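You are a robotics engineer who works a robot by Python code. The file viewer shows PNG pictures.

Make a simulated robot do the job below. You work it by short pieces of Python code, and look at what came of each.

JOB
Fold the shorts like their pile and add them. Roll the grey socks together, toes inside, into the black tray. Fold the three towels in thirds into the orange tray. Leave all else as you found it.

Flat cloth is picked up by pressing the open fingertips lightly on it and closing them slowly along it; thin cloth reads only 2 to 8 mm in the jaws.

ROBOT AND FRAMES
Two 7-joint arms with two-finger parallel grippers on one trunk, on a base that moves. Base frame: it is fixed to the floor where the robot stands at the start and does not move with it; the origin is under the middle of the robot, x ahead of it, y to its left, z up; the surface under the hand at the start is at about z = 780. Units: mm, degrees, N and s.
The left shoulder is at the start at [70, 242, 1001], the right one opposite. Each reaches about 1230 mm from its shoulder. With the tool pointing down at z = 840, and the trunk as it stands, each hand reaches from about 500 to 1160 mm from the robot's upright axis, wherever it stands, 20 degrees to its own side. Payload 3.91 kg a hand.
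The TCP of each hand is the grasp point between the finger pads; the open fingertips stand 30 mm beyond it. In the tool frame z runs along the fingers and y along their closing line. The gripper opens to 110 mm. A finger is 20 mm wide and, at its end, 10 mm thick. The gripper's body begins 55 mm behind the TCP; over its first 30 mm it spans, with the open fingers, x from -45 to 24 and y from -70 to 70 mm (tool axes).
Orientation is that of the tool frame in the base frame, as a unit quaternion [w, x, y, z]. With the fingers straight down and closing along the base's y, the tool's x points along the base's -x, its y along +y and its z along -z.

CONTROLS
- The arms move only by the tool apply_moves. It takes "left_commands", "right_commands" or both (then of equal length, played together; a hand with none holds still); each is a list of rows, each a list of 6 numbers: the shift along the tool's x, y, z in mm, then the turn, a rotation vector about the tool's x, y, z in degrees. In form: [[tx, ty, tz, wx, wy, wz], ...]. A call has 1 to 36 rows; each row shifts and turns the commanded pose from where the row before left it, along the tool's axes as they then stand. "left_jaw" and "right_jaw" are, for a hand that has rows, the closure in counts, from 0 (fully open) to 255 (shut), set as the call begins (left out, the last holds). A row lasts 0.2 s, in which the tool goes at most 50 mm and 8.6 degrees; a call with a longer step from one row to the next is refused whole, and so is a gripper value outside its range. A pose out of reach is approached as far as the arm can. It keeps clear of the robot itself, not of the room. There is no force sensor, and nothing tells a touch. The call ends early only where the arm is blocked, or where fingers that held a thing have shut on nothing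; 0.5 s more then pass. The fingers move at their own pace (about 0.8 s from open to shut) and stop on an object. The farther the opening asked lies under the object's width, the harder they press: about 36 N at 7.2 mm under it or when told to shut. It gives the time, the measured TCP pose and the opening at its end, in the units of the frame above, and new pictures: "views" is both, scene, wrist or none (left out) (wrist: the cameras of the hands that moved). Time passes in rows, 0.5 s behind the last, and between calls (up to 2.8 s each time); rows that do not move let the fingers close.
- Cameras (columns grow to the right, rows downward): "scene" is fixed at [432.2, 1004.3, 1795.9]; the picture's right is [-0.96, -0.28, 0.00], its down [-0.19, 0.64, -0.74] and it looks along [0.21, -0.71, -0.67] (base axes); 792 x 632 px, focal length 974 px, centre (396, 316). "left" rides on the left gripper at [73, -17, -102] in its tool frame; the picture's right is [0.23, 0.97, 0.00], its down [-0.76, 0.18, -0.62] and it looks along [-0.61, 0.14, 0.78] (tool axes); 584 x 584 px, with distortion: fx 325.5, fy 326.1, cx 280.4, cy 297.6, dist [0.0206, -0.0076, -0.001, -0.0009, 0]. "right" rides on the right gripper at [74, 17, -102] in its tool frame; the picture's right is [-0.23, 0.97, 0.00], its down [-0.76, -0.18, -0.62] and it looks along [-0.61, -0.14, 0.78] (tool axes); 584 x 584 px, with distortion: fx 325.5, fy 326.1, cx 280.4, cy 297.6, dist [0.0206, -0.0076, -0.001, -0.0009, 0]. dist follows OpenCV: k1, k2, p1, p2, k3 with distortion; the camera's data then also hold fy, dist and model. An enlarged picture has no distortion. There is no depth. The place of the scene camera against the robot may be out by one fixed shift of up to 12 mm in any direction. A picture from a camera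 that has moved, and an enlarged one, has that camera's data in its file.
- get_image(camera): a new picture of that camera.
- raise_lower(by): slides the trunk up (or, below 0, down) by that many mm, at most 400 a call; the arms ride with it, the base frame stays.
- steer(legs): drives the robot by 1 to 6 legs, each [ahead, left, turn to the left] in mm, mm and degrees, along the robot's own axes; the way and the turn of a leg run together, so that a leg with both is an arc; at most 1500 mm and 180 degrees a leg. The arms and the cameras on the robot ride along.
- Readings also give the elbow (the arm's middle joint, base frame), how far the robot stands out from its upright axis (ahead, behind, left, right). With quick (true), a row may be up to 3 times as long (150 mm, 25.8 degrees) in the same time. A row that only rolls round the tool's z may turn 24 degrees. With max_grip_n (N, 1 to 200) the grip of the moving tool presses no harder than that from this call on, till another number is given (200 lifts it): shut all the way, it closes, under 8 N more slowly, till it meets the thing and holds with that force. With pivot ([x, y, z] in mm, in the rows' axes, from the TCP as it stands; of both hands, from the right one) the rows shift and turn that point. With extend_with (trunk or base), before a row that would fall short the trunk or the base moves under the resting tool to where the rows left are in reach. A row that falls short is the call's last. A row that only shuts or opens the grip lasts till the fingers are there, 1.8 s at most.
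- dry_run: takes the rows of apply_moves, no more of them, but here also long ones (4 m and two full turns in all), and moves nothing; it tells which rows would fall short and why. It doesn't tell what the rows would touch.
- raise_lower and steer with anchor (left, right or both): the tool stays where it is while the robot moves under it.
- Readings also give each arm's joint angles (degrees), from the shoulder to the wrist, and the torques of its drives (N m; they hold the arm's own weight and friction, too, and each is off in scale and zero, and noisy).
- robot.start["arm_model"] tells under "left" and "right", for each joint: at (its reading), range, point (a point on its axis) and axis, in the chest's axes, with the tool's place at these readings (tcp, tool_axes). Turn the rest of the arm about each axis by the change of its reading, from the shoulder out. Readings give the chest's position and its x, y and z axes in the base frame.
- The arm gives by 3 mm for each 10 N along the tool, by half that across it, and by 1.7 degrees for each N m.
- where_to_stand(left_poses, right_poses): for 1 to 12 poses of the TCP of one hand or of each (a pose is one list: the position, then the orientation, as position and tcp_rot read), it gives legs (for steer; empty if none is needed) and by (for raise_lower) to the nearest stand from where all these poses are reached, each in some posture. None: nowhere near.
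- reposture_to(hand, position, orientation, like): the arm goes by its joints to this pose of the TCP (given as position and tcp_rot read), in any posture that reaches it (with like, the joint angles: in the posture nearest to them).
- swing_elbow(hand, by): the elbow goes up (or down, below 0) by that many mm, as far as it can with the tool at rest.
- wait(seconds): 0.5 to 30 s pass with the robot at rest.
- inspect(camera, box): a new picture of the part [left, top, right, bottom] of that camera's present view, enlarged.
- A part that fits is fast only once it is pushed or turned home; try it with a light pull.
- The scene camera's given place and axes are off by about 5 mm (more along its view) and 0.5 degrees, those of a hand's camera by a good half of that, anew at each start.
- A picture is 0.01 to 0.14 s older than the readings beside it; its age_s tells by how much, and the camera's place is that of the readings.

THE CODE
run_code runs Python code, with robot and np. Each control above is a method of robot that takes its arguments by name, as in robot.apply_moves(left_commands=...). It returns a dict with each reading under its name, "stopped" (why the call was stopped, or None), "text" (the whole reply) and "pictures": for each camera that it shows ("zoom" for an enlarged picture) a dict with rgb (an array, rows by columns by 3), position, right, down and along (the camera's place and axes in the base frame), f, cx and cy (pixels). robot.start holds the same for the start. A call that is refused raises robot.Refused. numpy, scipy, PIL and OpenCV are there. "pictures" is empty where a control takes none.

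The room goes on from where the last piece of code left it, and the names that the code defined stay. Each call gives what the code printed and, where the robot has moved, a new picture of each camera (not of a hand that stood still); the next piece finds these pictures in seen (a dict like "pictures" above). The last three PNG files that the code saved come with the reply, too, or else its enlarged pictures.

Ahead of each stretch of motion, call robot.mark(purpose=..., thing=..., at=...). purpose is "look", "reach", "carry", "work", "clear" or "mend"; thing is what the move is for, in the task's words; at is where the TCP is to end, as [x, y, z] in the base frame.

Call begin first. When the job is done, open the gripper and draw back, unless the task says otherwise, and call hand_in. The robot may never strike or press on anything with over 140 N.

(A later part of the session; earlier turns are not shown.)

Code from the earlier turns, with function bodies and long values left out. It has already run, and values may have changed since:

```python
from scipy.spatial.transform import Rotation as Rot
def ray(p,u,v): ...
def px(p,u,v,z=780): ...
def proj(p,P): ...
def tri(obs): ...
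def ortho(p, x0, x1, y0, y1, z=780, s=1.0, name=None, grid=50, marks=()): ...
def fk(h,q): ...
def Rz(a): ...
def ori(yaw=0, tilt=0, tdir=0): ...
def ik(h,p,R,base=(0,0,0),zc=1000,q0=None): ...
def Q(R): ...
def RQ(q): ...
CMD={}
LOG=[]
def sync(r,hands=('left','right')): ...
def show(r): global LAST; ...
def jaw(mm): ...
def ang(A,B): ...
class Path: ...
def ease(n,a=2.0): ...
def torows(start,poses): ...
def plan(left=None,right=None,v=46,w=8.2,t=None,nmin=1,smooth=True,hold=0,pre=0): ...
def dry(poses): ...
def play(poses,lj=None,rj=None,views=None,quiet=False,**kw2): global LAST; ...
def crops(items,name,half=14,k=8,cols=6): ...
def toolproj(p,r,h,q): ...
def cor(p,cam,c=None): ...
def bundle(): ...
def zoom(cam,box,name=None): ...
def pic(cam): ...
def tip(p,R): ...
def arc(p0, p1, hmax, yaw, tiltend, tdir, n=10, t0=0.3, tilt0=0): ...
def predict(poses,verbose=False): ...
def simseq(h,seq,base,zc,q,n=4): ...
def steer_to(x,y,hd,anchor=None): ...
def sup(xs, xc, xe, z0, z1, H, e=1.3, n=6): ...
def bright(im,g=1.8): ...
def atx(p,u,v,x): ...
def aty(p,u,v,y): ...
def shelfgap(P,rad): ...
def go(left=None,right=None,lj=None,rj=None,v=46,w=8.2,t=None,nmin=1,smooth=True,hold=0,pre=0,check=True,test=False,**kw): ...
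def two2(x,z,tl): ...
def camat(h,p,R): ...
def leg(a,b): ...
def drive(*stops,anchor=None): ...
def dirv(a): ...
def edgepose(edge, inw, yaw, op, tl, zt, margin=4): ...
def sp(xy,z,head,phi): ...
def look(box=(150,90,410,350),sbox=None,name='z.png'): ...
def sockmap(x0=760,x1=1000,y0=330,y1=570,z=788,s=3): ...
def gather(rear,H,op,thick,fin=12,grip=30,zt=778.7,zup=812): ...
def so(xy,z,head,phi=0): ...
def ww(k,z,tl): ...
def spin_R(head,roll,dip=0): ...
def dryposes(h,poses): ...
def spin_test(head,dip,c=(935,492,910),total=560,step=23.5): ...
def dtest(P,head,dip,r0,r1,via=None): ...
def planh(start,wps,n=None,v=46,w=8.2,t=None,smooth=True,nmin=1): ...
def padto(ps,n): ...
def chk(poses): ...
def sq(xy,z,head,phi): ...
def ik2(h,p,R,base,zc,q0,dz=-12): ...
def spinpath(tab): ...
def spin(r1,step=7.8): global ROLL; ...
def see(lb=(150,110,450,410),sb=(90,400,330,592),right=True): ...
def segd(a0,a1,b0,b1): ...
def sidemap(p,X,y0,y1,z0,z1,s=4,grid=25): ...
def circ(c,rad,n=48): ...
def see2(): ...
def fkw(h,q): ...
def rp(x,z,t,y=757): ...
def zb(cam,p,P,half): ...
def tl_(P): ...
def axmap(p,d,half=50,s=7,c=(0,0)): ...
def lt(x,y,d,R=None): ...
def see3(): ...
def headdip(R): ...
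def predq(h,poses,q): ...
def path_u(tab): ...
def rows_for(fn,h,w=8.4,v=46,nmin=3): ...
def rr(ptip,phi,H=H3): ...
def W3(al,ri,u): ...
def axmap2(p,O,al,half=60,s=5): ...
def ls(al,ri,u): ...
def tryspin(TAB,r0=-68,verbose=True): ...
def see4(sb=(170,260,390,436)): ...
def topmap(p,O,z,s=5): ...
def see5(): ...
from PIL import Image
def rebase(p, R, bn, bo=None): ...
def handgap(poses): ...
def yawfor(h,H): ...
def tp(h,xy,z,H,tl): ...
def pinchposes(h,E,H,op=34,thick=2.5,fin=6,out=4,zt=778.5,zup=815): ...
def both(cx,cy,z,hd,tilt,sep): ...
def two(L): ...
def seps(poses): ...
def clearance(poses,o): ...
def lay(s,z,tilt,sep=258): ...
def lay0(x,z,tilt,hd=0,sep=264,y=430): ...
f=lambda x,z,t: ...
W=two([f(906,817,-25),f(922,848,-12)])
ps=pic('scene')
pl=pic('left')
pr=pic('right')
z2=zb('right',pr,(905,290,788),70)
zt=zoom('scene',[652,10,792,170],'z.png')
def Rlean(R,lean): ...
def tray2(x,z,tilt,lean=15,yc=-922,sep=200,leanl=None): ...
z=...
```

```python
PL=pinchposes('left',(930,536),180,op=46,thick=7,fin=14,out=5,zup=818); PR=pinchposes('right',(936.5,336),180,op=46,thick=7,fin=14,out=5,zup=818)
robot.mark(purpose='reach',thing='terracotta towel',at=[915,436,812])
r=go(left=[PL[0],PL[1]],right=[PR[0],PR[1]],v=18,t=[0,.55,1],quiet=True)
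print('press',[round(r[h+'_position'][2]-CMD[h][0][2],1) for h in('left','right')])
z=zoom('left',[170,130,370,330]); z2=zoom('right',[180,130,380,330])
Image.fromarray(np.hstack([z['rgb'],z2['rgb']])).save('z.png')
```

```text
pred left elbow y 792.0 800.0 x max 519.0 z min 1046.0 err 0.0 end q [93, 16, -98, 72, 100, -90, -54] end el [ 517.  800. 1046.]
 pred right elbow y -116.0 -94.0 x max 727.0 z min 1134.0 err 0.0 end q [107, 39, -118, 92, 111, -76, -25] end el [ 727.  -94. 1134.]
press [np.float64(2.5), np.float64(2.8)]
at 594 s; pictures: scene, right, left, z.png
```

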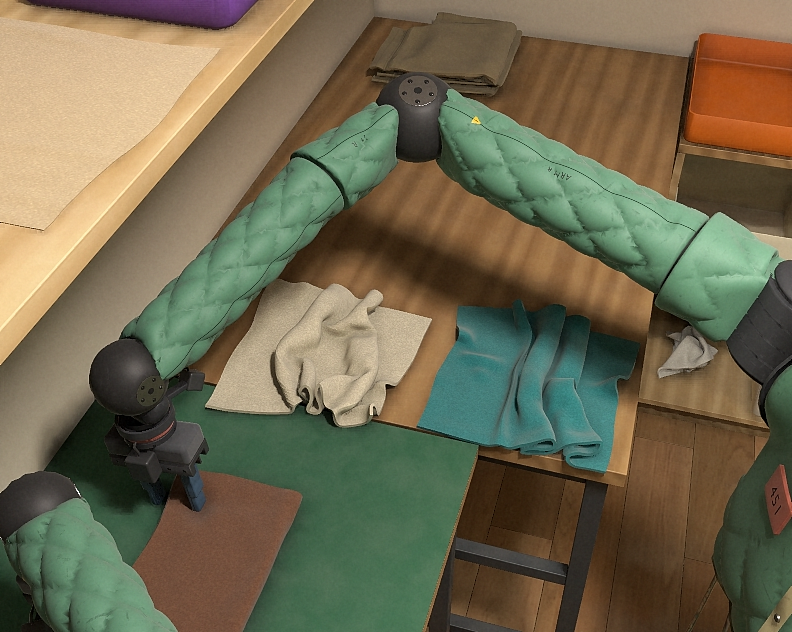

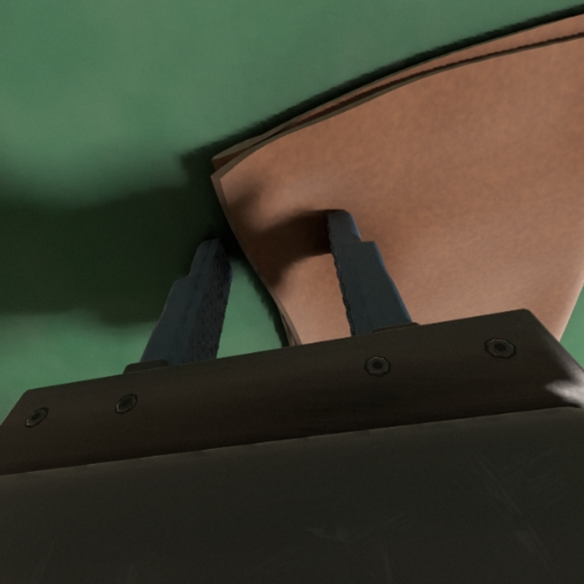

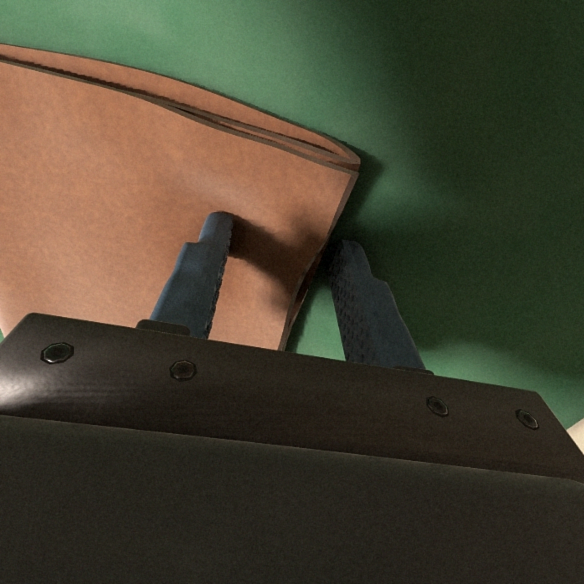

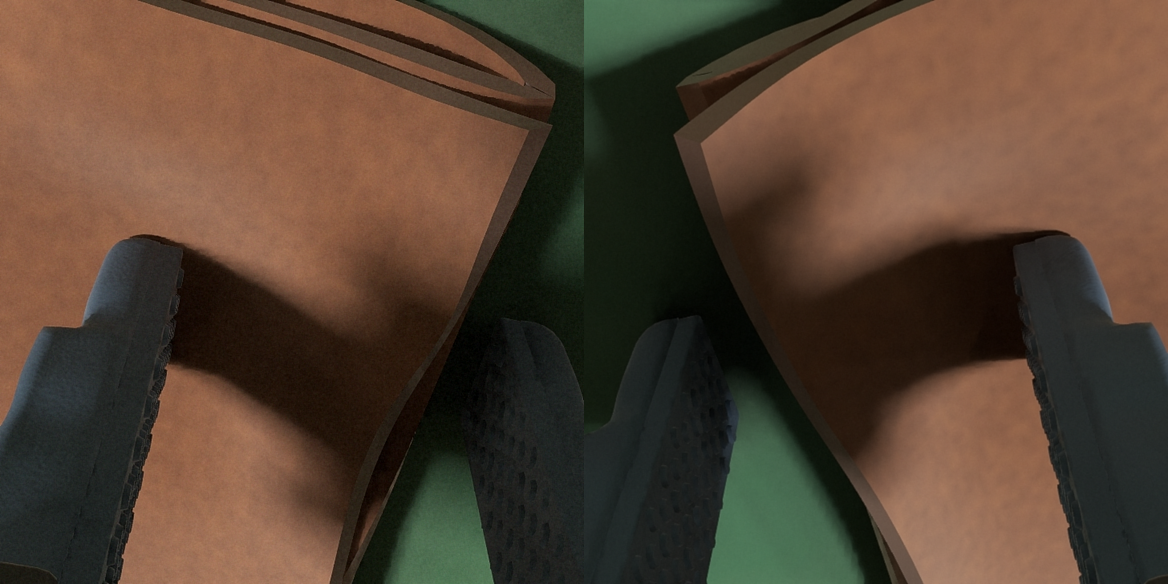

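```python
r=go(left=[PL[2]],right=[PR[2]],lj=0,rj=0,nmin=2,hold=3,check=False,max_grip_n=30)
z=zoom('left',[170,110,370,310]); z2=zoom('right',[180,110,380,310])
Image.fromarray(np.hstack([z['rgb'],z2['rgb']])).save('z.png')
```

```text
t 595.6 stopped: None base [64.5, 260.0, 19.7] chest z 1027.4
  left [907.3, 535.8, 815.4] cmd [905.7 536.  811.4] gap 12.7 q [93, 15, -98, 70, 103, -95, -56] el [512.0, 788.0, 1054.0]
  right [915.2, 335.5, 817.5] cmd [912.2 336.  811.4] gap 9.2 q [106, 39, -116, 90, 116, -80, -27] el [720.0, -93.0, 1136.0]
at 596 s; pictures: scene, right, left, z.png
```

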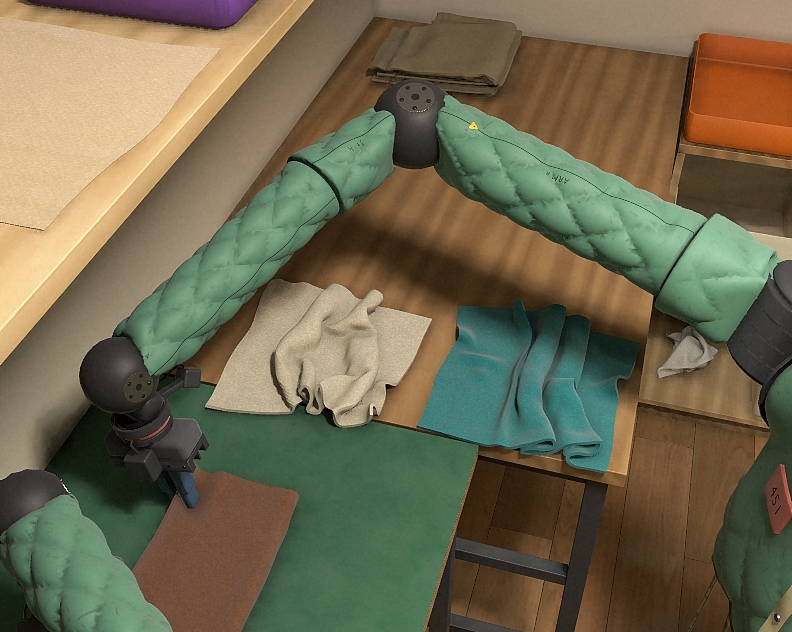

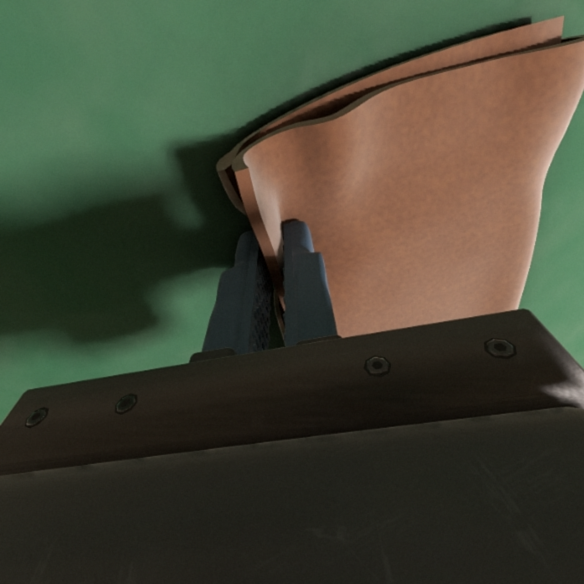

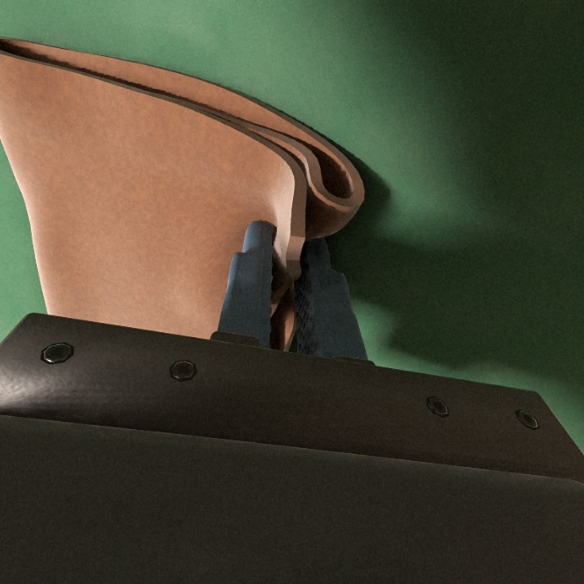

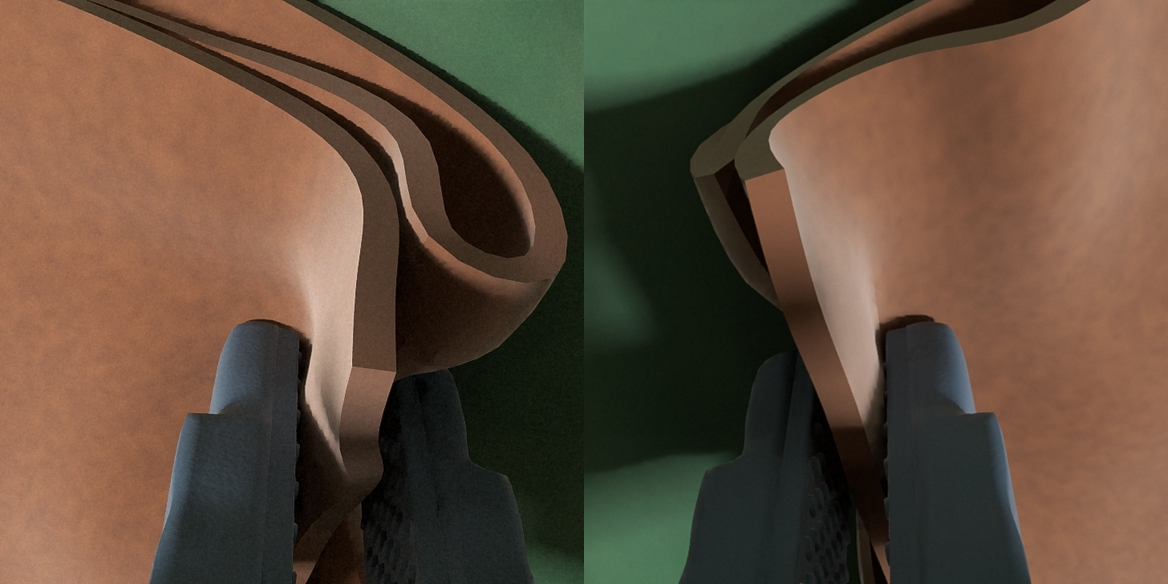

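```python
robot.mark(purpose='carry',thing='terracotta towel',at=[720,490,1050])
W=two([(850,436,840,0,-10,200),(785,440,915,2,4,200),(742,495,1035,19.7,42,200)])
poses=plan(**W,v=26,t=[0,.24,.52,1])
o=chk(poses); print(seps(poses),clearance(poses,o),handgap(poses).min())
r=play(poses)
z=zoom('scene',[150,380,370,630],'z.png')
```

```text
left 18 rows max 24.9 5.4
right 18 rows max 25.1 5.4
 pred left elbow y 793.0 967.0 x max 521.0 z min 1045.0 err 0.0 end q [112, 43, -92, 125, 69, -86, -6] end el [ 310.  967. 1176.]
 pred right elbow y -154.0 -93.0 x max 729.0 z min 1125.0 err 0.0 end q [130, 42, -112, 126, 74, -72, -3] end el [ 649. -142. 1280.]
every row is in reach
[200. 200. 200. 200. 200. 200. 200. 200. 200. 200. 200. 200. 200. 200.
 199. 200. 200. 200.] [145. 102.] 96.0
t 600.5 stopped: None base [64.5, 260.0, 19.7] chest z 1027.2
  left [690.3, 582.5, 1055.7] cmd [ 689.4  582.4 1057.3] gap 6.9 q [113, 42, -94, 125, 68, -84, -5] el [299.0, 962.0, 1194.0]
  right [758.0, 393.8, 1056.6] cmd [ 756.8  394.1 1057.3] gap 6.2 q [131, 42, -114, 126, 74, -71, -2] el [637.0, -145.0, 1294.0]
at 601 s; pictures: scene, right, left, z.png
```

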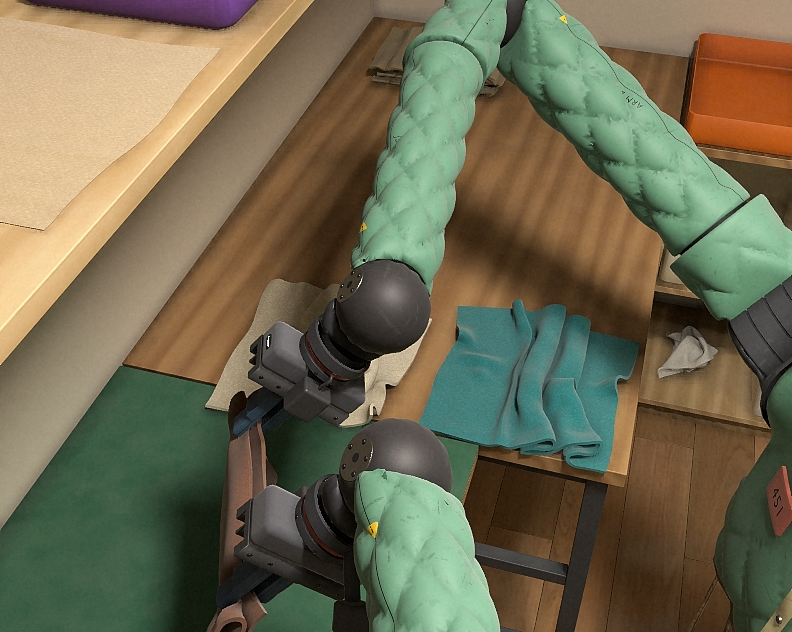

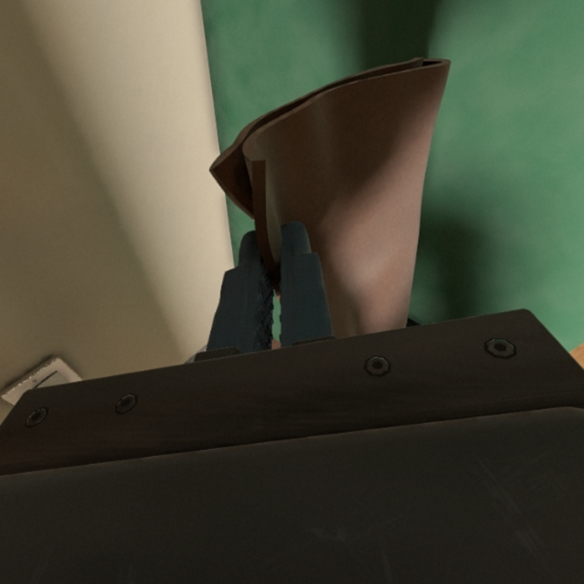

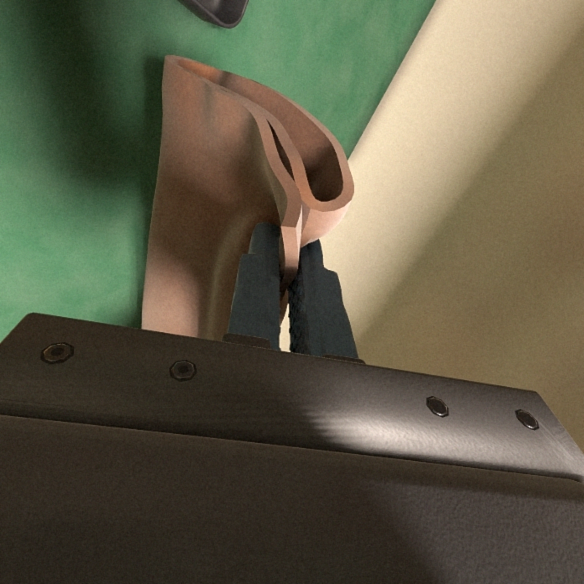

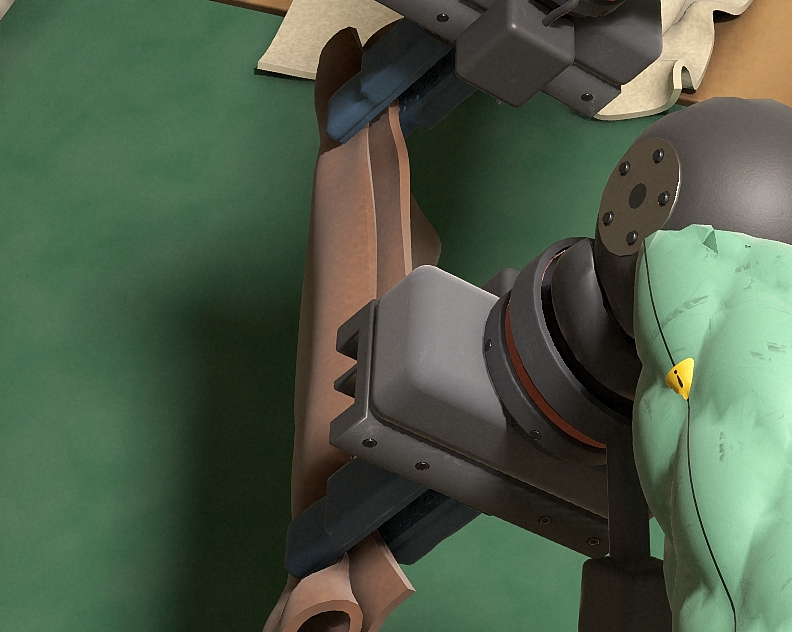

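```python
r=steer_to(35,40,-34)
pl=pic('left'); pr=pic('right')
```

```text
t 604.2 stopped: None base [35.7, 45.3, -32.6] chest z 1027.2
  left [674.0, -257.5, 1055.9] cmd [ 674.  -257.5 1055.9] gap 6.9 q [113, 42, -94, 125, 68, -85, -5] el [736.0, 284.0, 1194.0]
  right [565.5, -427.1, 1056.4] cmd [ 565.5 -427.1 1056.4] gap 6.2 q [131, 42, -114, 126, 73, -71, -2] el [65.0, -659.0, 1294.0]
[730.0, 270.0, 660.0, 670.0]
at 604 s; pictures: scene, right, left
```

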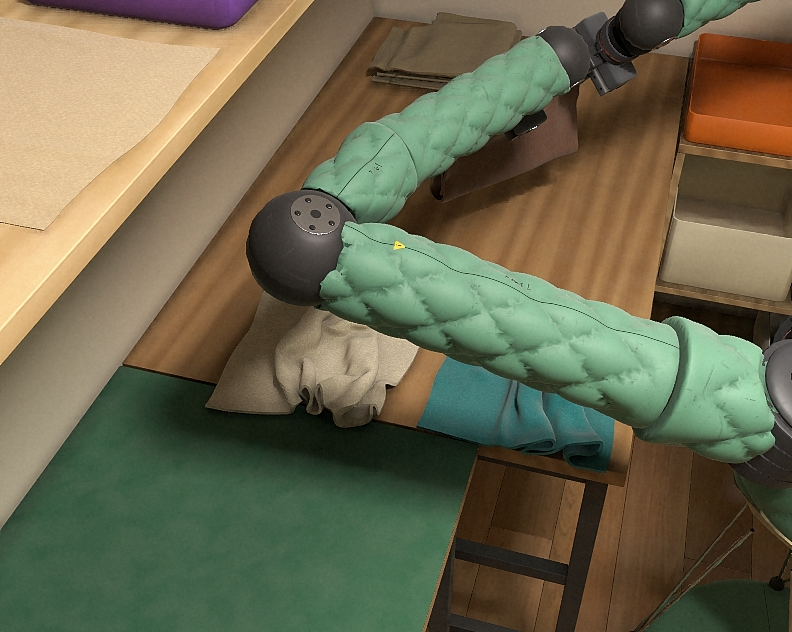

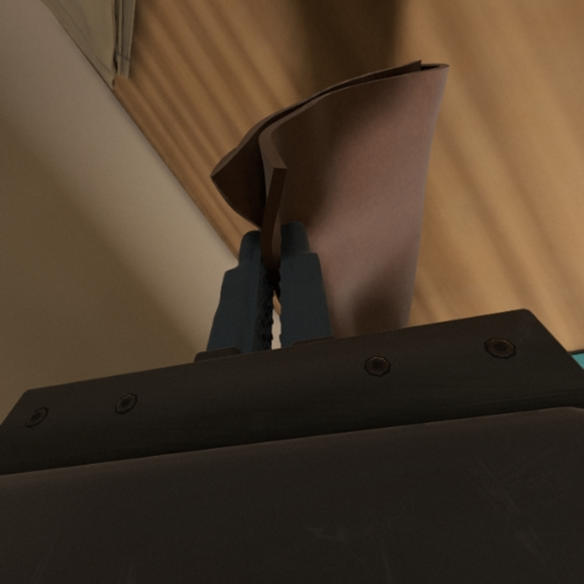

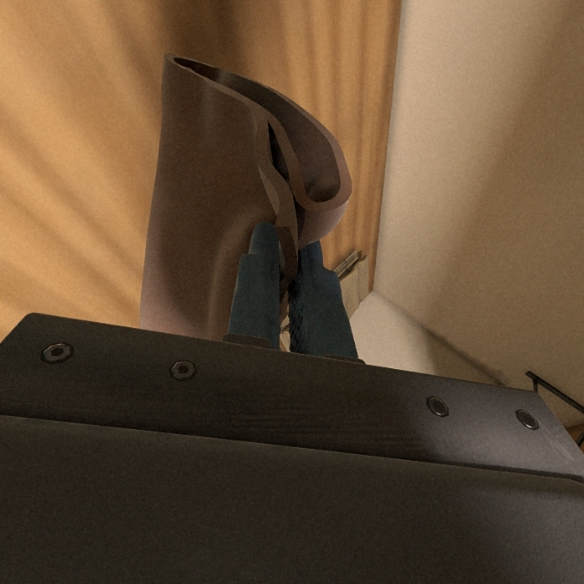

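```python
cands={k:v for k,v in globals().items() if isinstance(v,dict) and 'rgb' in v}
for k,v in list(globals().items()):
    if isinstance(v,(list,tuple,dict)) and k not in('LOG',) and not k.startswith('_'):
        it=v.items() if isinstance(v,dict) else enumerate(v)
        for kk,x in it:
            if isinstance(x,dict) and 'rgb' in x: cands[f'{k}[{kk}]']=x
for i,rr in enumerate(LOG):
    for kk,x in (rr.get('pictures') or {}).items(): cands[f'LOG{i}{kk}']=x
print(len(cands))
for k,p_ in cands.items():
    for P in [(100,-930,840),(-100,-800,780),(-300,-800,780),(-300,-600,300)]:
        P=np.array(P,float)
        if (P-np.array(p_['position']))@np.array(p_['along'])>0:
            u,v=proj(p_,P); H,W=p_['rgb'].shape[:2]
            if 0<u<W and 0<v<(340 if H==584 else H): print(k,P,round(u),round(v),np.round(p_['position']))
```

```text
Traceback (most recent call last):
  File "code226", line 5, in <module>
    for kk,x in it:
                ^^
RuntimeError: dictionary changed size during iteration
at 604 s; pictures: none, as the robot has not moved
```

```python
def findpics():
    G=dict(globals()); cands={k:v for k,v in G.items() if isinstance(v,dict) and 'rgb' in v}
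    for k,v in G.items():
        if isinstance(v,(list,tuple,dict)) and k not in('LOG','cands','v') and not k.startswith('_'):
            it=list(v.items()) if isinstance(v,dict) else list(enumerate(v))
            for kk,x in it:
                if isinstance(x,dict) and 'rgb' in x: cands[f'{k}[{kk}]']=x
    for i,rr in enumerate(LOG):
        for kk,x in (rr.get('pictures') or {}).items(): cands[f'LOG{i}{kk}']=x
    for kk,x in robot.start['pictures'].items(): cands['start'+kk]=x
    return cands
C_=findpics(); print(len(C_))
for k,p_ in C_.items():
    for P in [(100,-930,840),(-100,-800,780),(-300,-800,780),(-300,-600,300)]:
        P=np.array(P,float)
        if (P-np.array(p_['position']))@np.array(p_['along'])>0:
            u,v=proj(p_,P); H,W=p_['rgb'].shape[:2]
            if 0<u<W and 0<v<(340 if H==584 else H): print(k,P,round(u),round(v),np.round(p_['position']))
```

```text
47
at 604 s; pictures: none, as the robot has not moved
```

```python
B=(65,70,-62)
for (x,z,t) in [(170,1030,0),(170,940,0),(300,800,-8)]:
    L,R_=tray2(x,z,t,lean=12,leanl=0)
    ql,el,El=ik2('left',*L,B,1027,[95,15,-95,60,90,-90,30],dz=30); qr,er,Er=ik2('right',*R_,B,1027,[95,25,-95,70,90,-80,-100],dz=30)
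    print(f"  L q{ql.round().astype(int).tolist()} e{el:.0f} el{El.round()} | R q{qr.round().astype(int).tolist()} e{er:.0f} el{Er.round()}")
r=steer_to(*B)
```

```text
L q[92, -16, -59, 49, 71, -114, 34] e0 el[ 397. -420. 1058.] | R q[93, 37, -67, 60, 70, -105, -133] e0 el[-161. -651. 1057.]
  L q[93, -11, -77, 54, 85, -102, 37] e0 el[ 438. -412. 1057.] | R q[94, 40, -82, 65, 79, -94, -129] e0 el[-194. -647. 1057.]
  L q[94, 1, -99, 60, 106, -81, 29] e0 el[ 549. -373. 1057.] | R q[95, 25, -104, 51, 87, -84, -124] e0 el[ -46. -649. 1057.]
t 606.0 stopped: None base [64.4, 70.4, -61.7] chest z 1027.2
  left [476.2, -504.2, 1055.8] cmd [ 476.2 -504.2 1055.8] gap 6.9 q [114, 42, -94, 125, 68, -85, -5] el [793.0, -61.0, 1194.0]
  right [299.1, -599.8, 1056.4] cmd [ 299.1 -599.8 1056.4] gap 6.2 q [131, 42, -114, 126, 73, -71, -2] el [-251.0, -560.0, 1294.0]
[730.0, 270.0, 660.0, 670.0]
at 606 s; pictures: scene, right, left
```

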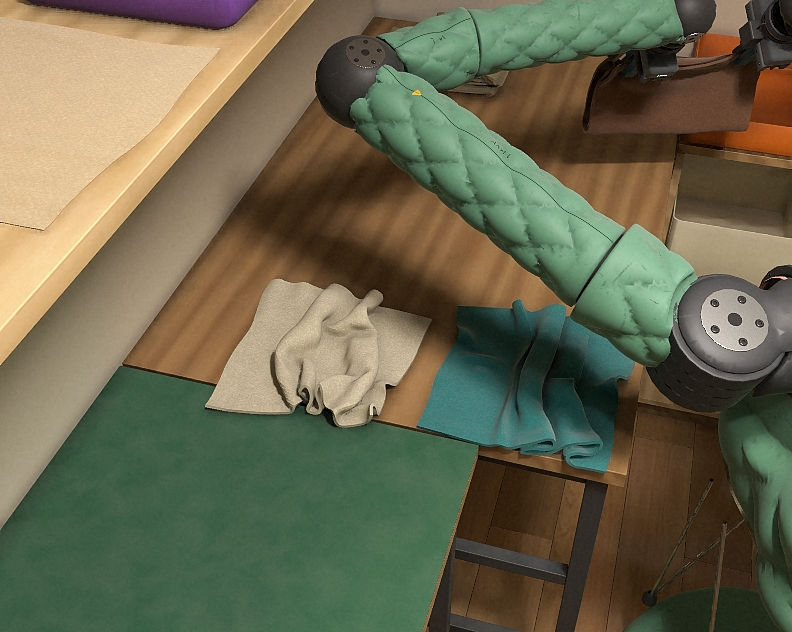

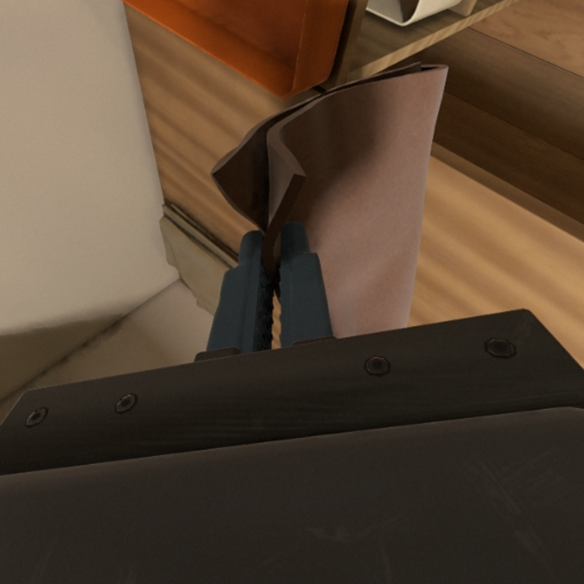

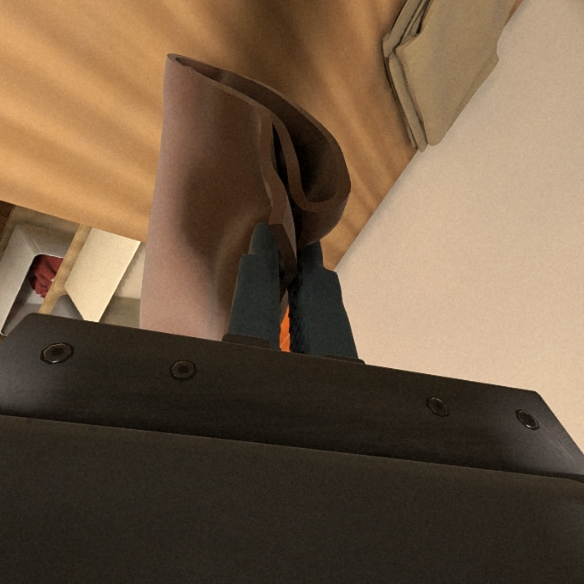

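```python
W=two([(290,-760,1030,-28,8,200)])
poses=plan(**W,v=30,w=6)
o=chk(poses); print(seps(poses),clearance(poses,o),handgap(poses).min())
r=play(poses)
pl=pic('left'); pr=pic('right')
Image.fromarray(np.hstack([ortho(pl,-100,450,-1150,-650,z=843,s=1.2,grid=50),ortho(pr,-100,450,-1150,-650,z=843,s=1.2,grid=50)])).save('o.png')
```

```text
left 11 rows max 24.3 5.3
right 11 rows max 28.2 5.3
 pred left elbow y -284.0 -76.0 x max 792.0 z min 1189.0 err 0.0 end q [108, 14, -90, 87, 100, -98, 16] end el [ 638. -284. 1189.]
 pred right elbow y -605.0 -565.0 x max -228.0 z min 1214.0 err 0.0 end q [119, 42, -111, 84, 111, -84, -85] end el [-228. -605. 1214.]
every row is in reach
[200. 198. 195. 193. 192. 192. 193. 194. 197. 199. 200.] [ 78. 469.] 88.0
t 609.0 stopped: None base [64.4, 70.4, -61.6] chest z 1026.6
  left [333.6, -669.6, 1060.2] cmd [ 333.3 -669.7 1059.7] gap 6.9 q [109, 14, -90, 88, 100, -98, 17] el [638.0, -274.0, 1198.0]
  right [239.7, -845.7, 1060.1] cmd [ 239.4 -846.3 1059.7] gap 6.2 q [121, 42, -112, 85, 111, -83, -84] el [-235.0, -596.0, 1231.0]
at 609 s; pictures: scene, right, left, o.png
```

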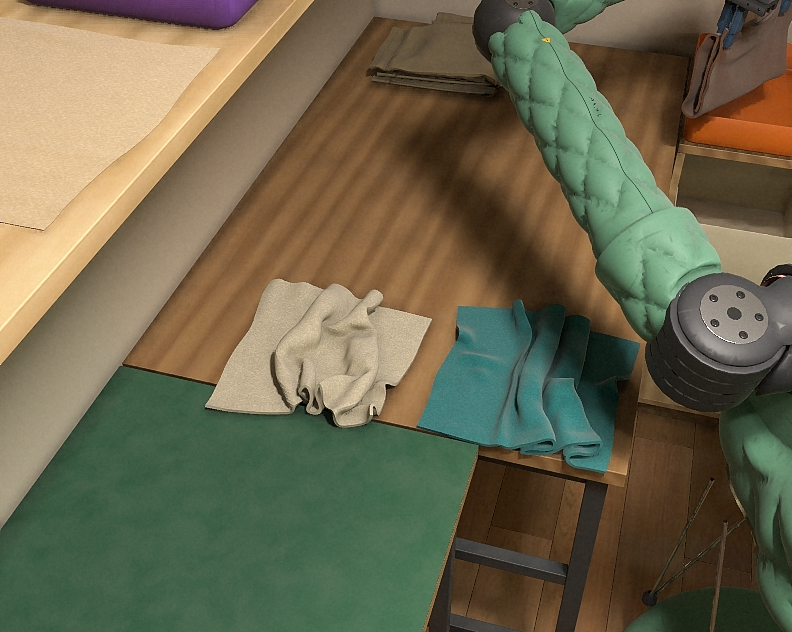

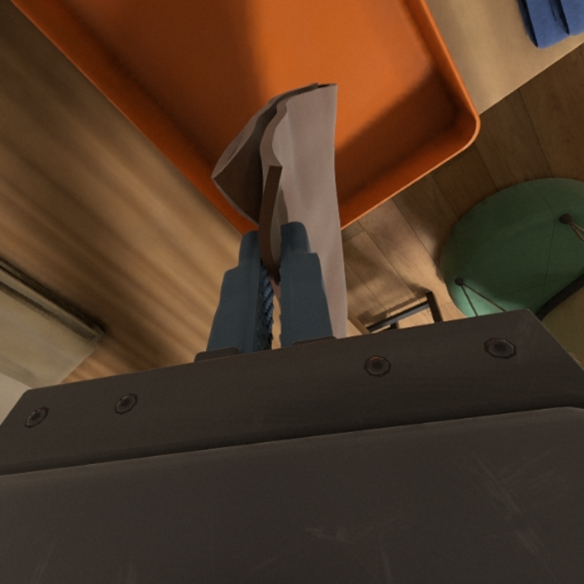

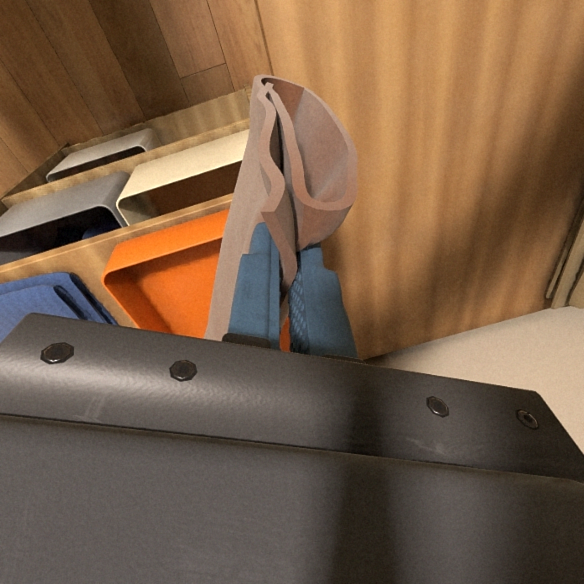

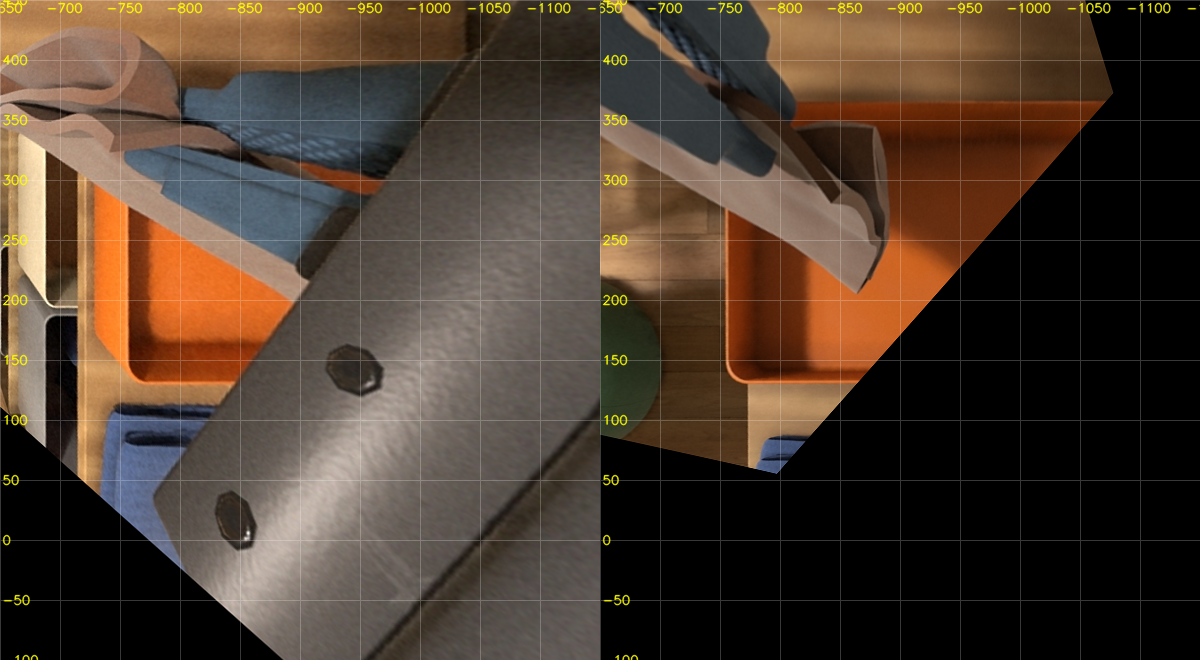

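```python
for zz in (765,772,780):
    print(zz,'shelf edge L',px(pl,60,255,zz).round(),px(pl,170,215,zz).round(),'R',px(pr,490,107,zz).round(),px(pr,570,55,zz).round())
for zz in (835,843,850):
    print(zz,'rim corner',px(pl,103,277,zz).round(),px(pr,479,124,zz).round())
def T2(L):
    W=[tray2(*a) for a in L]; return dict(left=[w[0] for w in W],right=[w[1] for w in W])
W=T2([(180,1005,0,15,-926,200,0)])
poses=plan(**W,v=26,w=5)
o=chk(poses); print(seps(poses),handgap(poses).min())
ql=o['left'][-1,4:]; qr=o['right'][-1,4:]
for a in [(165,930,0),(200,895,-5),(295,805,-12)]:
    L,R_=tray2(*a,15,-926,200,0)
    e=predq('left',[L],ql); ql=e[-1,4:]; e2=predq('right',[R_],qr); qr=e2[-1,4:]; print(e.round(),e2.round())
```

```text
765 shelf edge L [  57. -756.  765.] [ 211. -749.  765.] R [ 107. -742.  765.] [  42. -740.  765.]
772 shelf edge L [  62. -753.  772.] [ 213. -746.  772.] R [ 109. -745.  772.] [  45. -743.  772.]
780 shelf edge L [  68. -750.  780.] [ 216. -743.  780.] R [ 110. -748.  780.] [  48. -746.  780.]
835 rim corner [ 130. -766.  835.] [ 131. -763.  835.]
843 rim corner [ 136. -761.  843.] [ 132. -766.  843.]
850 rim corner [ 140. -757.  850.] [ 133. -769.  850.]
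left 11 rows max 24.5 3.2
right 11 rows max 20.4 3.5
 pred left elbow y -395.0 -288.0 x max 633.0 z min 1155.0 err 0.0 end q [105, -12, -90, 50, 104, -97, 34] end el [ 425. -395. 1155.]
 pred right elbow y -622.0 -603.0 x max -180.0 z min 1193.0 err 0.0 end q [115, 37, -115, 63, 100, -82, -129] end el [-180. -622. 1193.]
every row is in reach
[199. 198. 196. 195. 194. 194. 195. 196. 198. 199. 200.] 43.0
[[ 431. -403. 1118.    0.  101.  -12.  -92.   53.  102.  -93.   36.]] [[-201. -628. 1163.    0.  112.   40. -116.   67.   98.  -77. -127.]]
[[ 474. -396. 1090.    0.   98.   -7.  -92.   56.  102.  -89.   35.]] [[-151. -636. 1155.    0.  109.   35. -118.   64.   96.  -78. -125.]]
[[ 5.500e+02 -3.710e+02  1.025e+03  0.000e+00  9.100e+01  1.000e+00
  -9.100e+01  5.900e+01  1.020e+02 -8.400e+01  2.800e+01]] [[ -26. -642. 1103.    0.  101.   22. -120.   52.   95.  -79. -122.]]
at 610 s; pictures: scene
```

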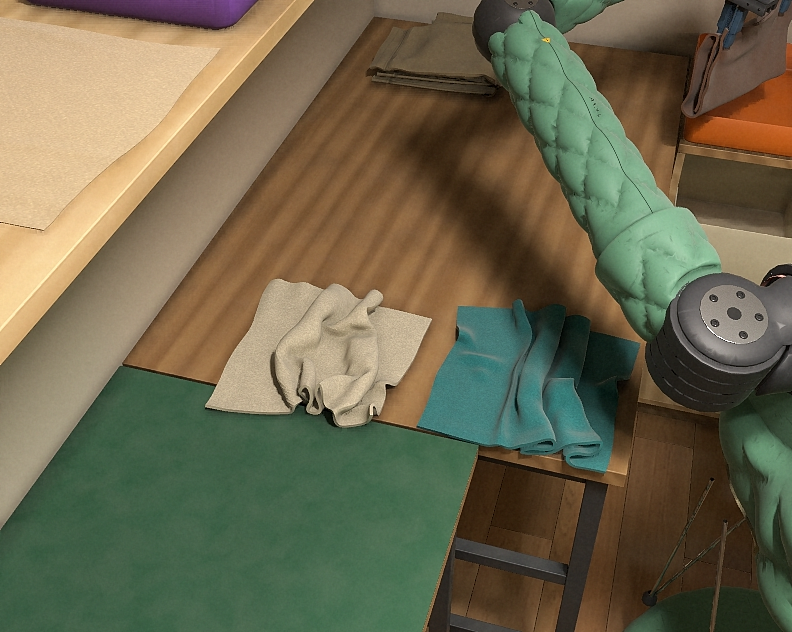

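```python
W=T2([(185,1000,0,15,-926,200,10)])
poses=plan(**W,v=24,w=5)
o=chk(poses); print(seps(poses),handgap(poses).min())
r=play(poses)
pl=pic('left'); pr=pic('right')
```

```text
left 11 rows max 23.8 3.3
right 11 rows max 20.3 3.5
 pred left elbow y -382.0 -287.0 x max 634.0 z min 1156.0 err 0.0 end q [105, -7, -90, 61, 98, -88, 39] end el [ 472. -382. 1156.]
 pred right elbow y -623.0 -603.0 x max -176.0 z min 1191.0 err 0.0 end q [114, 37, -115, 63, 100, -81, -129] end el [-176. -623. 1191.]
every row is in reach
[199. 198. 196. 195. 194. 194. 195. 196. 198. 199. 200.] 81.0
t 612.5 stopped: None base [64.4, 70.3, -61.6] chest z 1026.9
  left [186.1, -821.0, 1029.3] cmd [ 185.  -820.8 1029.5] gap 6.9 q [105, -6, -90, 62, 97, -88, 40] el [478.1, -373.0, 1167.0]
  right [185.4, -1017.9, 1029.0] cmd [  185.  -1018.2  1029. ] gap 6.2 q [115, 38, -115, 65, 99, -81, -127] el [-185.0, -615.0, 1206.0]
at 613 s; pictures: scene, right, left
```

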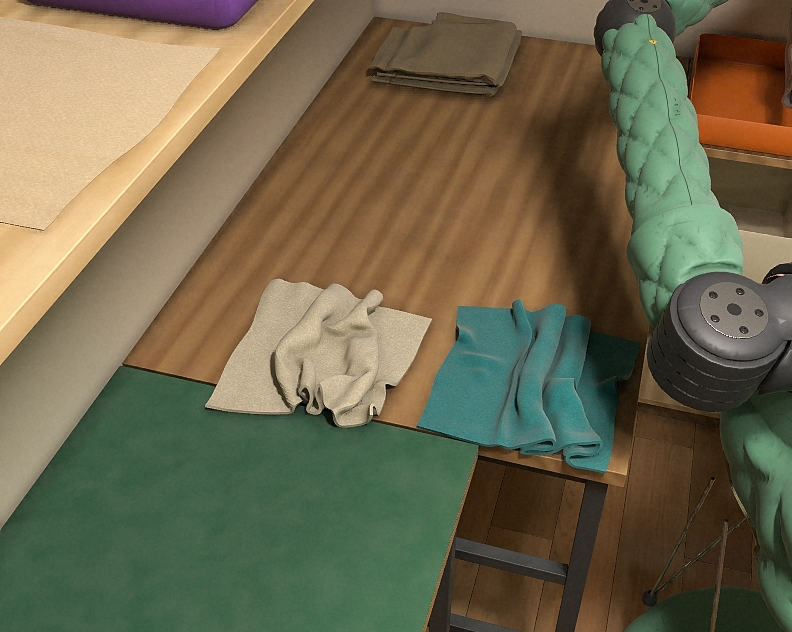

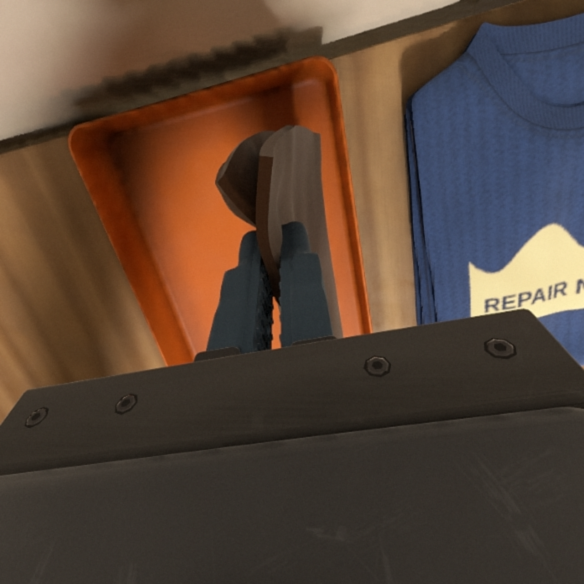

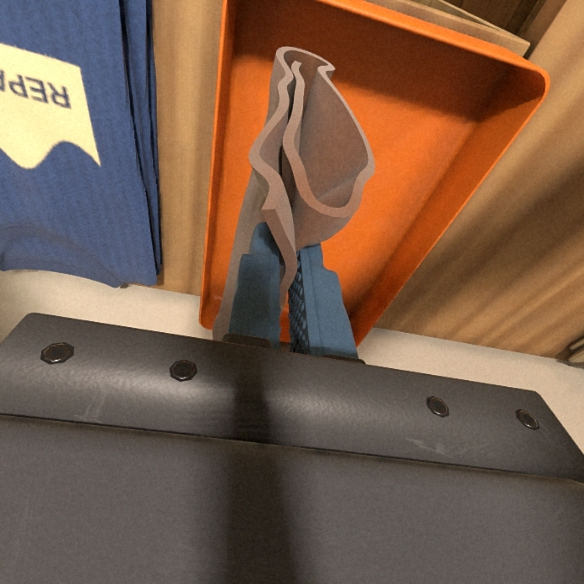

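```python
for zz in (860,870,880):
    print(zz,'L end',px(pl,288,47,zz).round(),px(pl,333,66,zz).round(),'R end',px(pr,295,126,zz).round(),px(pr,319,133,zz).round())
print('rim front',px(pl,420,25,839).round(),'rim back',px(pr,200,90,839).round(),'rim left',px(pr,347,150,839).round(),px(pl,215,150,839).round(),'rim right',px(pr,105,250,839).round(),px(pl,480,185,839).round())
print('wall at z780',px(pr,420,12,780).round(),px(pr,30,135,780).round(),'cam',pr['position'])
zl=zoom('left',[220,20,420,260],'z.png')
```

```text
860 L end [ 175. -781.  860.] [ 206. -784.  860.] R end [  169. -1081.   860.] [  152. -1072.   860.]
870 L end [ 175. -780.  870.] [ 204. -782.  870.] R end [  169. -1080.   870.] [  153. -1071.   870.]
880 L end [ 174. -778.  880.] [ 203. -780.  880.] R end [  169. -1079.   880.] [  153. -1071.   880.]
rim front [ 256. -754.  839.] rim back [  239. -1124.   839.] rim left [  130. -1054.   839.] [ 132. -868.  839.] rim right [  377. -1018.   839.] [ 367. -842.  839.]
wall at z780 [   47. -1145.   780.] [  440. -1140.   780.] cam [  167.72974031 -1061.78046564  1146.39343004]
at 614 s; pictures: z.png
```

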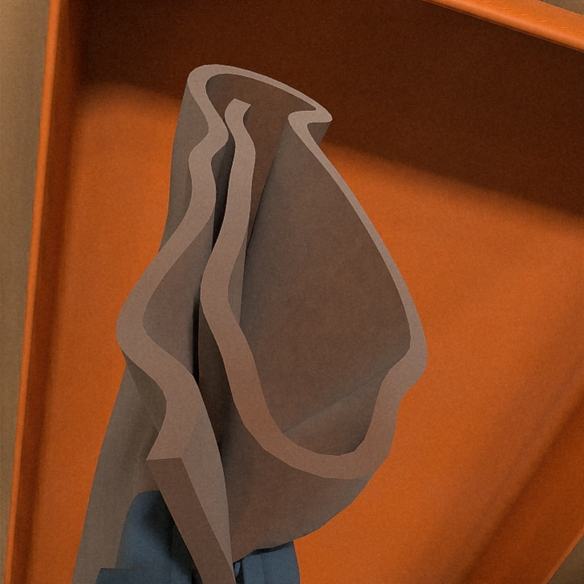

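```python
robot.mark(purpose='carry',thing='terracotta towel',at=[305,-934,832])
W=T2([(160,950,-3,12,-934,201,5),(170,921,-5,11,-934,201,4),(215,893,-8,10,-934,201,3),(299,803,-14,8,-934,201,2)])
poses=plan(**W,v=18,w=5,t=[0,.24,.38,.57,1])
o=chk(poses); print(seps(poses),handgap(poses).min())
r=play(poses)
pl=pic('left'); pr=pic('right')
Image.fromarray(np.hstack([ortho(pl,110,390,-940,-730,z=788,s=2.4,grid=50),ortho(pr,110,390,-1140,-930,z=788,s=2.4,grid=50)])).save('o.png')
```

```text
left 20 rows max 17.3 1.3
right 20 rows max 17.3 1.0
 pred left elbow y -399.0 -369.0 x max 556.0 z min 1014.0 err 0.0 end q [89, 2, -89, 59, 101, -82, 27] end el [ 556. -369. 1014.]
 pred right elbow y -642.0 -623.0 x max 20.0 z min 1079.0 err 0.0 end q [98, 18, -119, 39, 100, -86, -131] end el [  20. -636. 1079.]
every row is in reach
[200. 200. 200. 201. 201. 201. 201. 201. 201. 201. 201. 201. 201. 201.
 201. 201. 201. 201. 201. 201.] 75.0
t 618.0 stopped: None base [64.4, 70.3, -61.6] chest z 1023.8
  left [306.4, -832.5, 832.5] cmd [ 306.3 -832.5  832.1] gap 6.9 q [90, 2, -90, 60, 101, -81, 28] el [558.0, -359.0, 1028.0]
  right [306.9, -1030.9, 832.9] cmd [  306.3 -1030.4   831.8] gap 6.2 q [100, 19, -118, 42, 99, -85, -130] el [6.0, -632.0, 1094.0]
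at 618 s; pictures: scene, right, left, o.png
```

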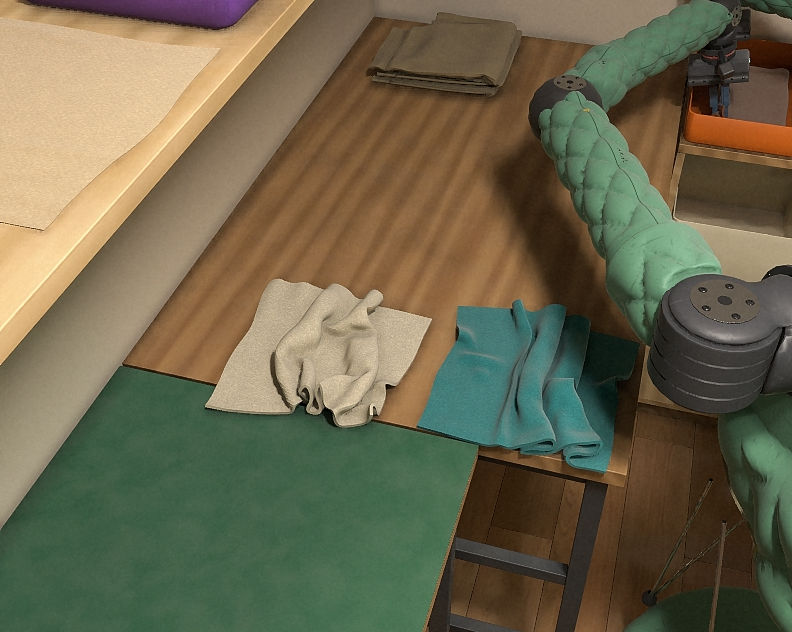

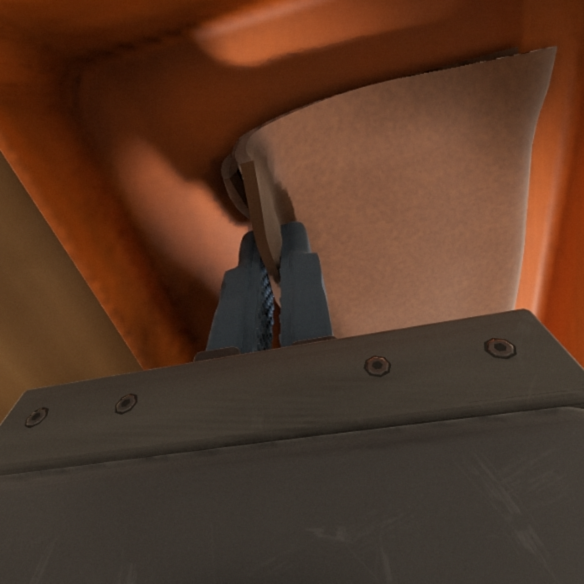

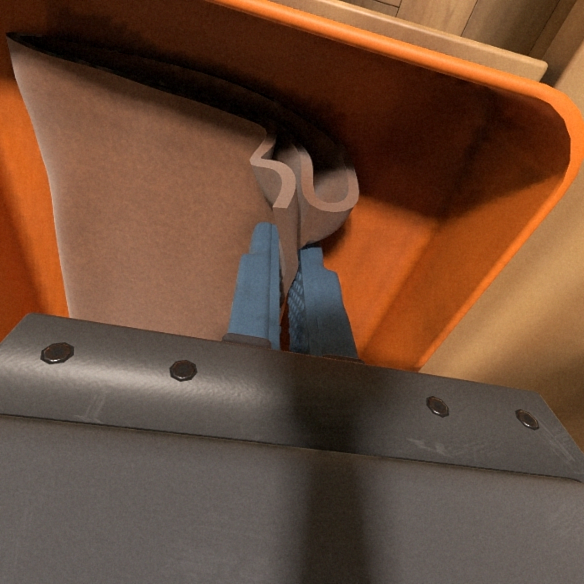

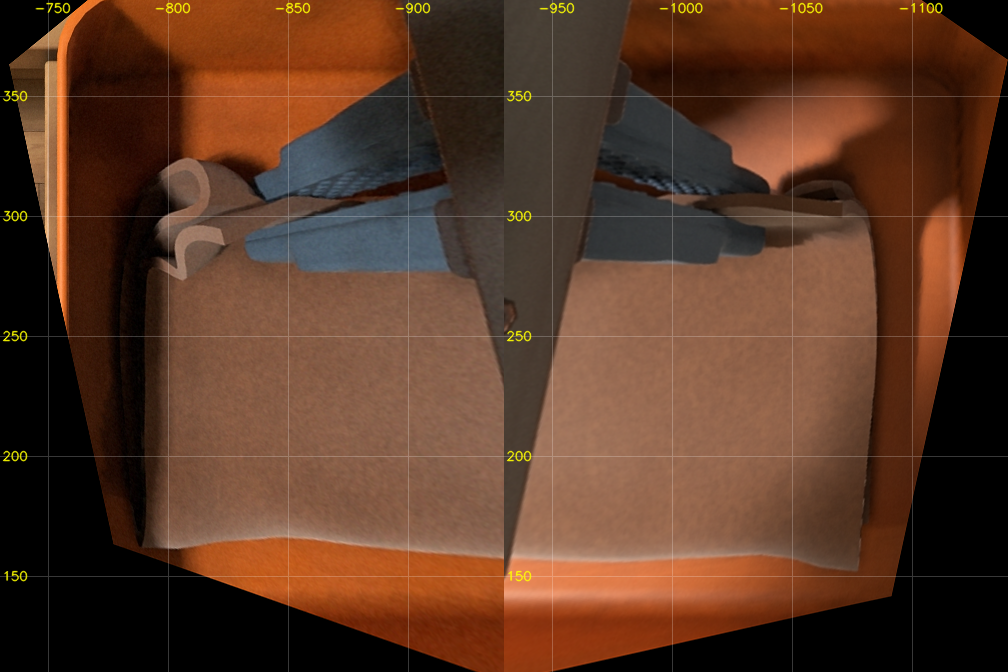

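```python
robot.mark(purpose='clear',thing='terracotta towel',at=[300,-930,950])
W=T2([(307,806,-14,8,-934,201,2),(312,845,-10,8,-934,204,2),(300,920,0,8,-925,215,2)])
r=go(**W,lj=46,rj=46,v=20,t=[0,.22,.52,1],pre=1)
pl=pic('left'); pr=pic('right')
Image.fromarray(np.hstack([ortho(pl,110,390,-1000,-730,z=790,s=2,grid=50),ortho(pr,110,390,-1140,-870,z=790,s=2,grid=50)])).save('o.png')
```

```text
pred left elbow y -369.0 -367.0 x max 560.0 z min 1015.0 err 0.0 end q [100, 0, -93, 61, 99, -91, 32] end el [ 535. -369. 1109.]
 pred right elbow y -638.0 -634.0 x max 29.0 z min 1074.0 err 0.0 end q [105, 24, -111, 46, 104, -84, -132] end el [ -44. -638. 1133.]
t 622.0 stopped: None base [64.4, 70.3, -61.6] chest z 1027.2
  left [301.0, -817.0, 950.1] cmd [ 300.  -816.5  950. ] gap 46.0 q [100, 1, -92, 62, 98, -91, 33] el [539.0, -360.0, 1119.0]
  right [300.7, -1027.8, 950.9] cmd [  300.  -1028.3   949.7] gap 46.2 q [106, 25, -112, 49, 104, -83, -131] el [-57.0, -633.0, 1153.0]
at 622 s; pictures: scene, right, left, o.png
```

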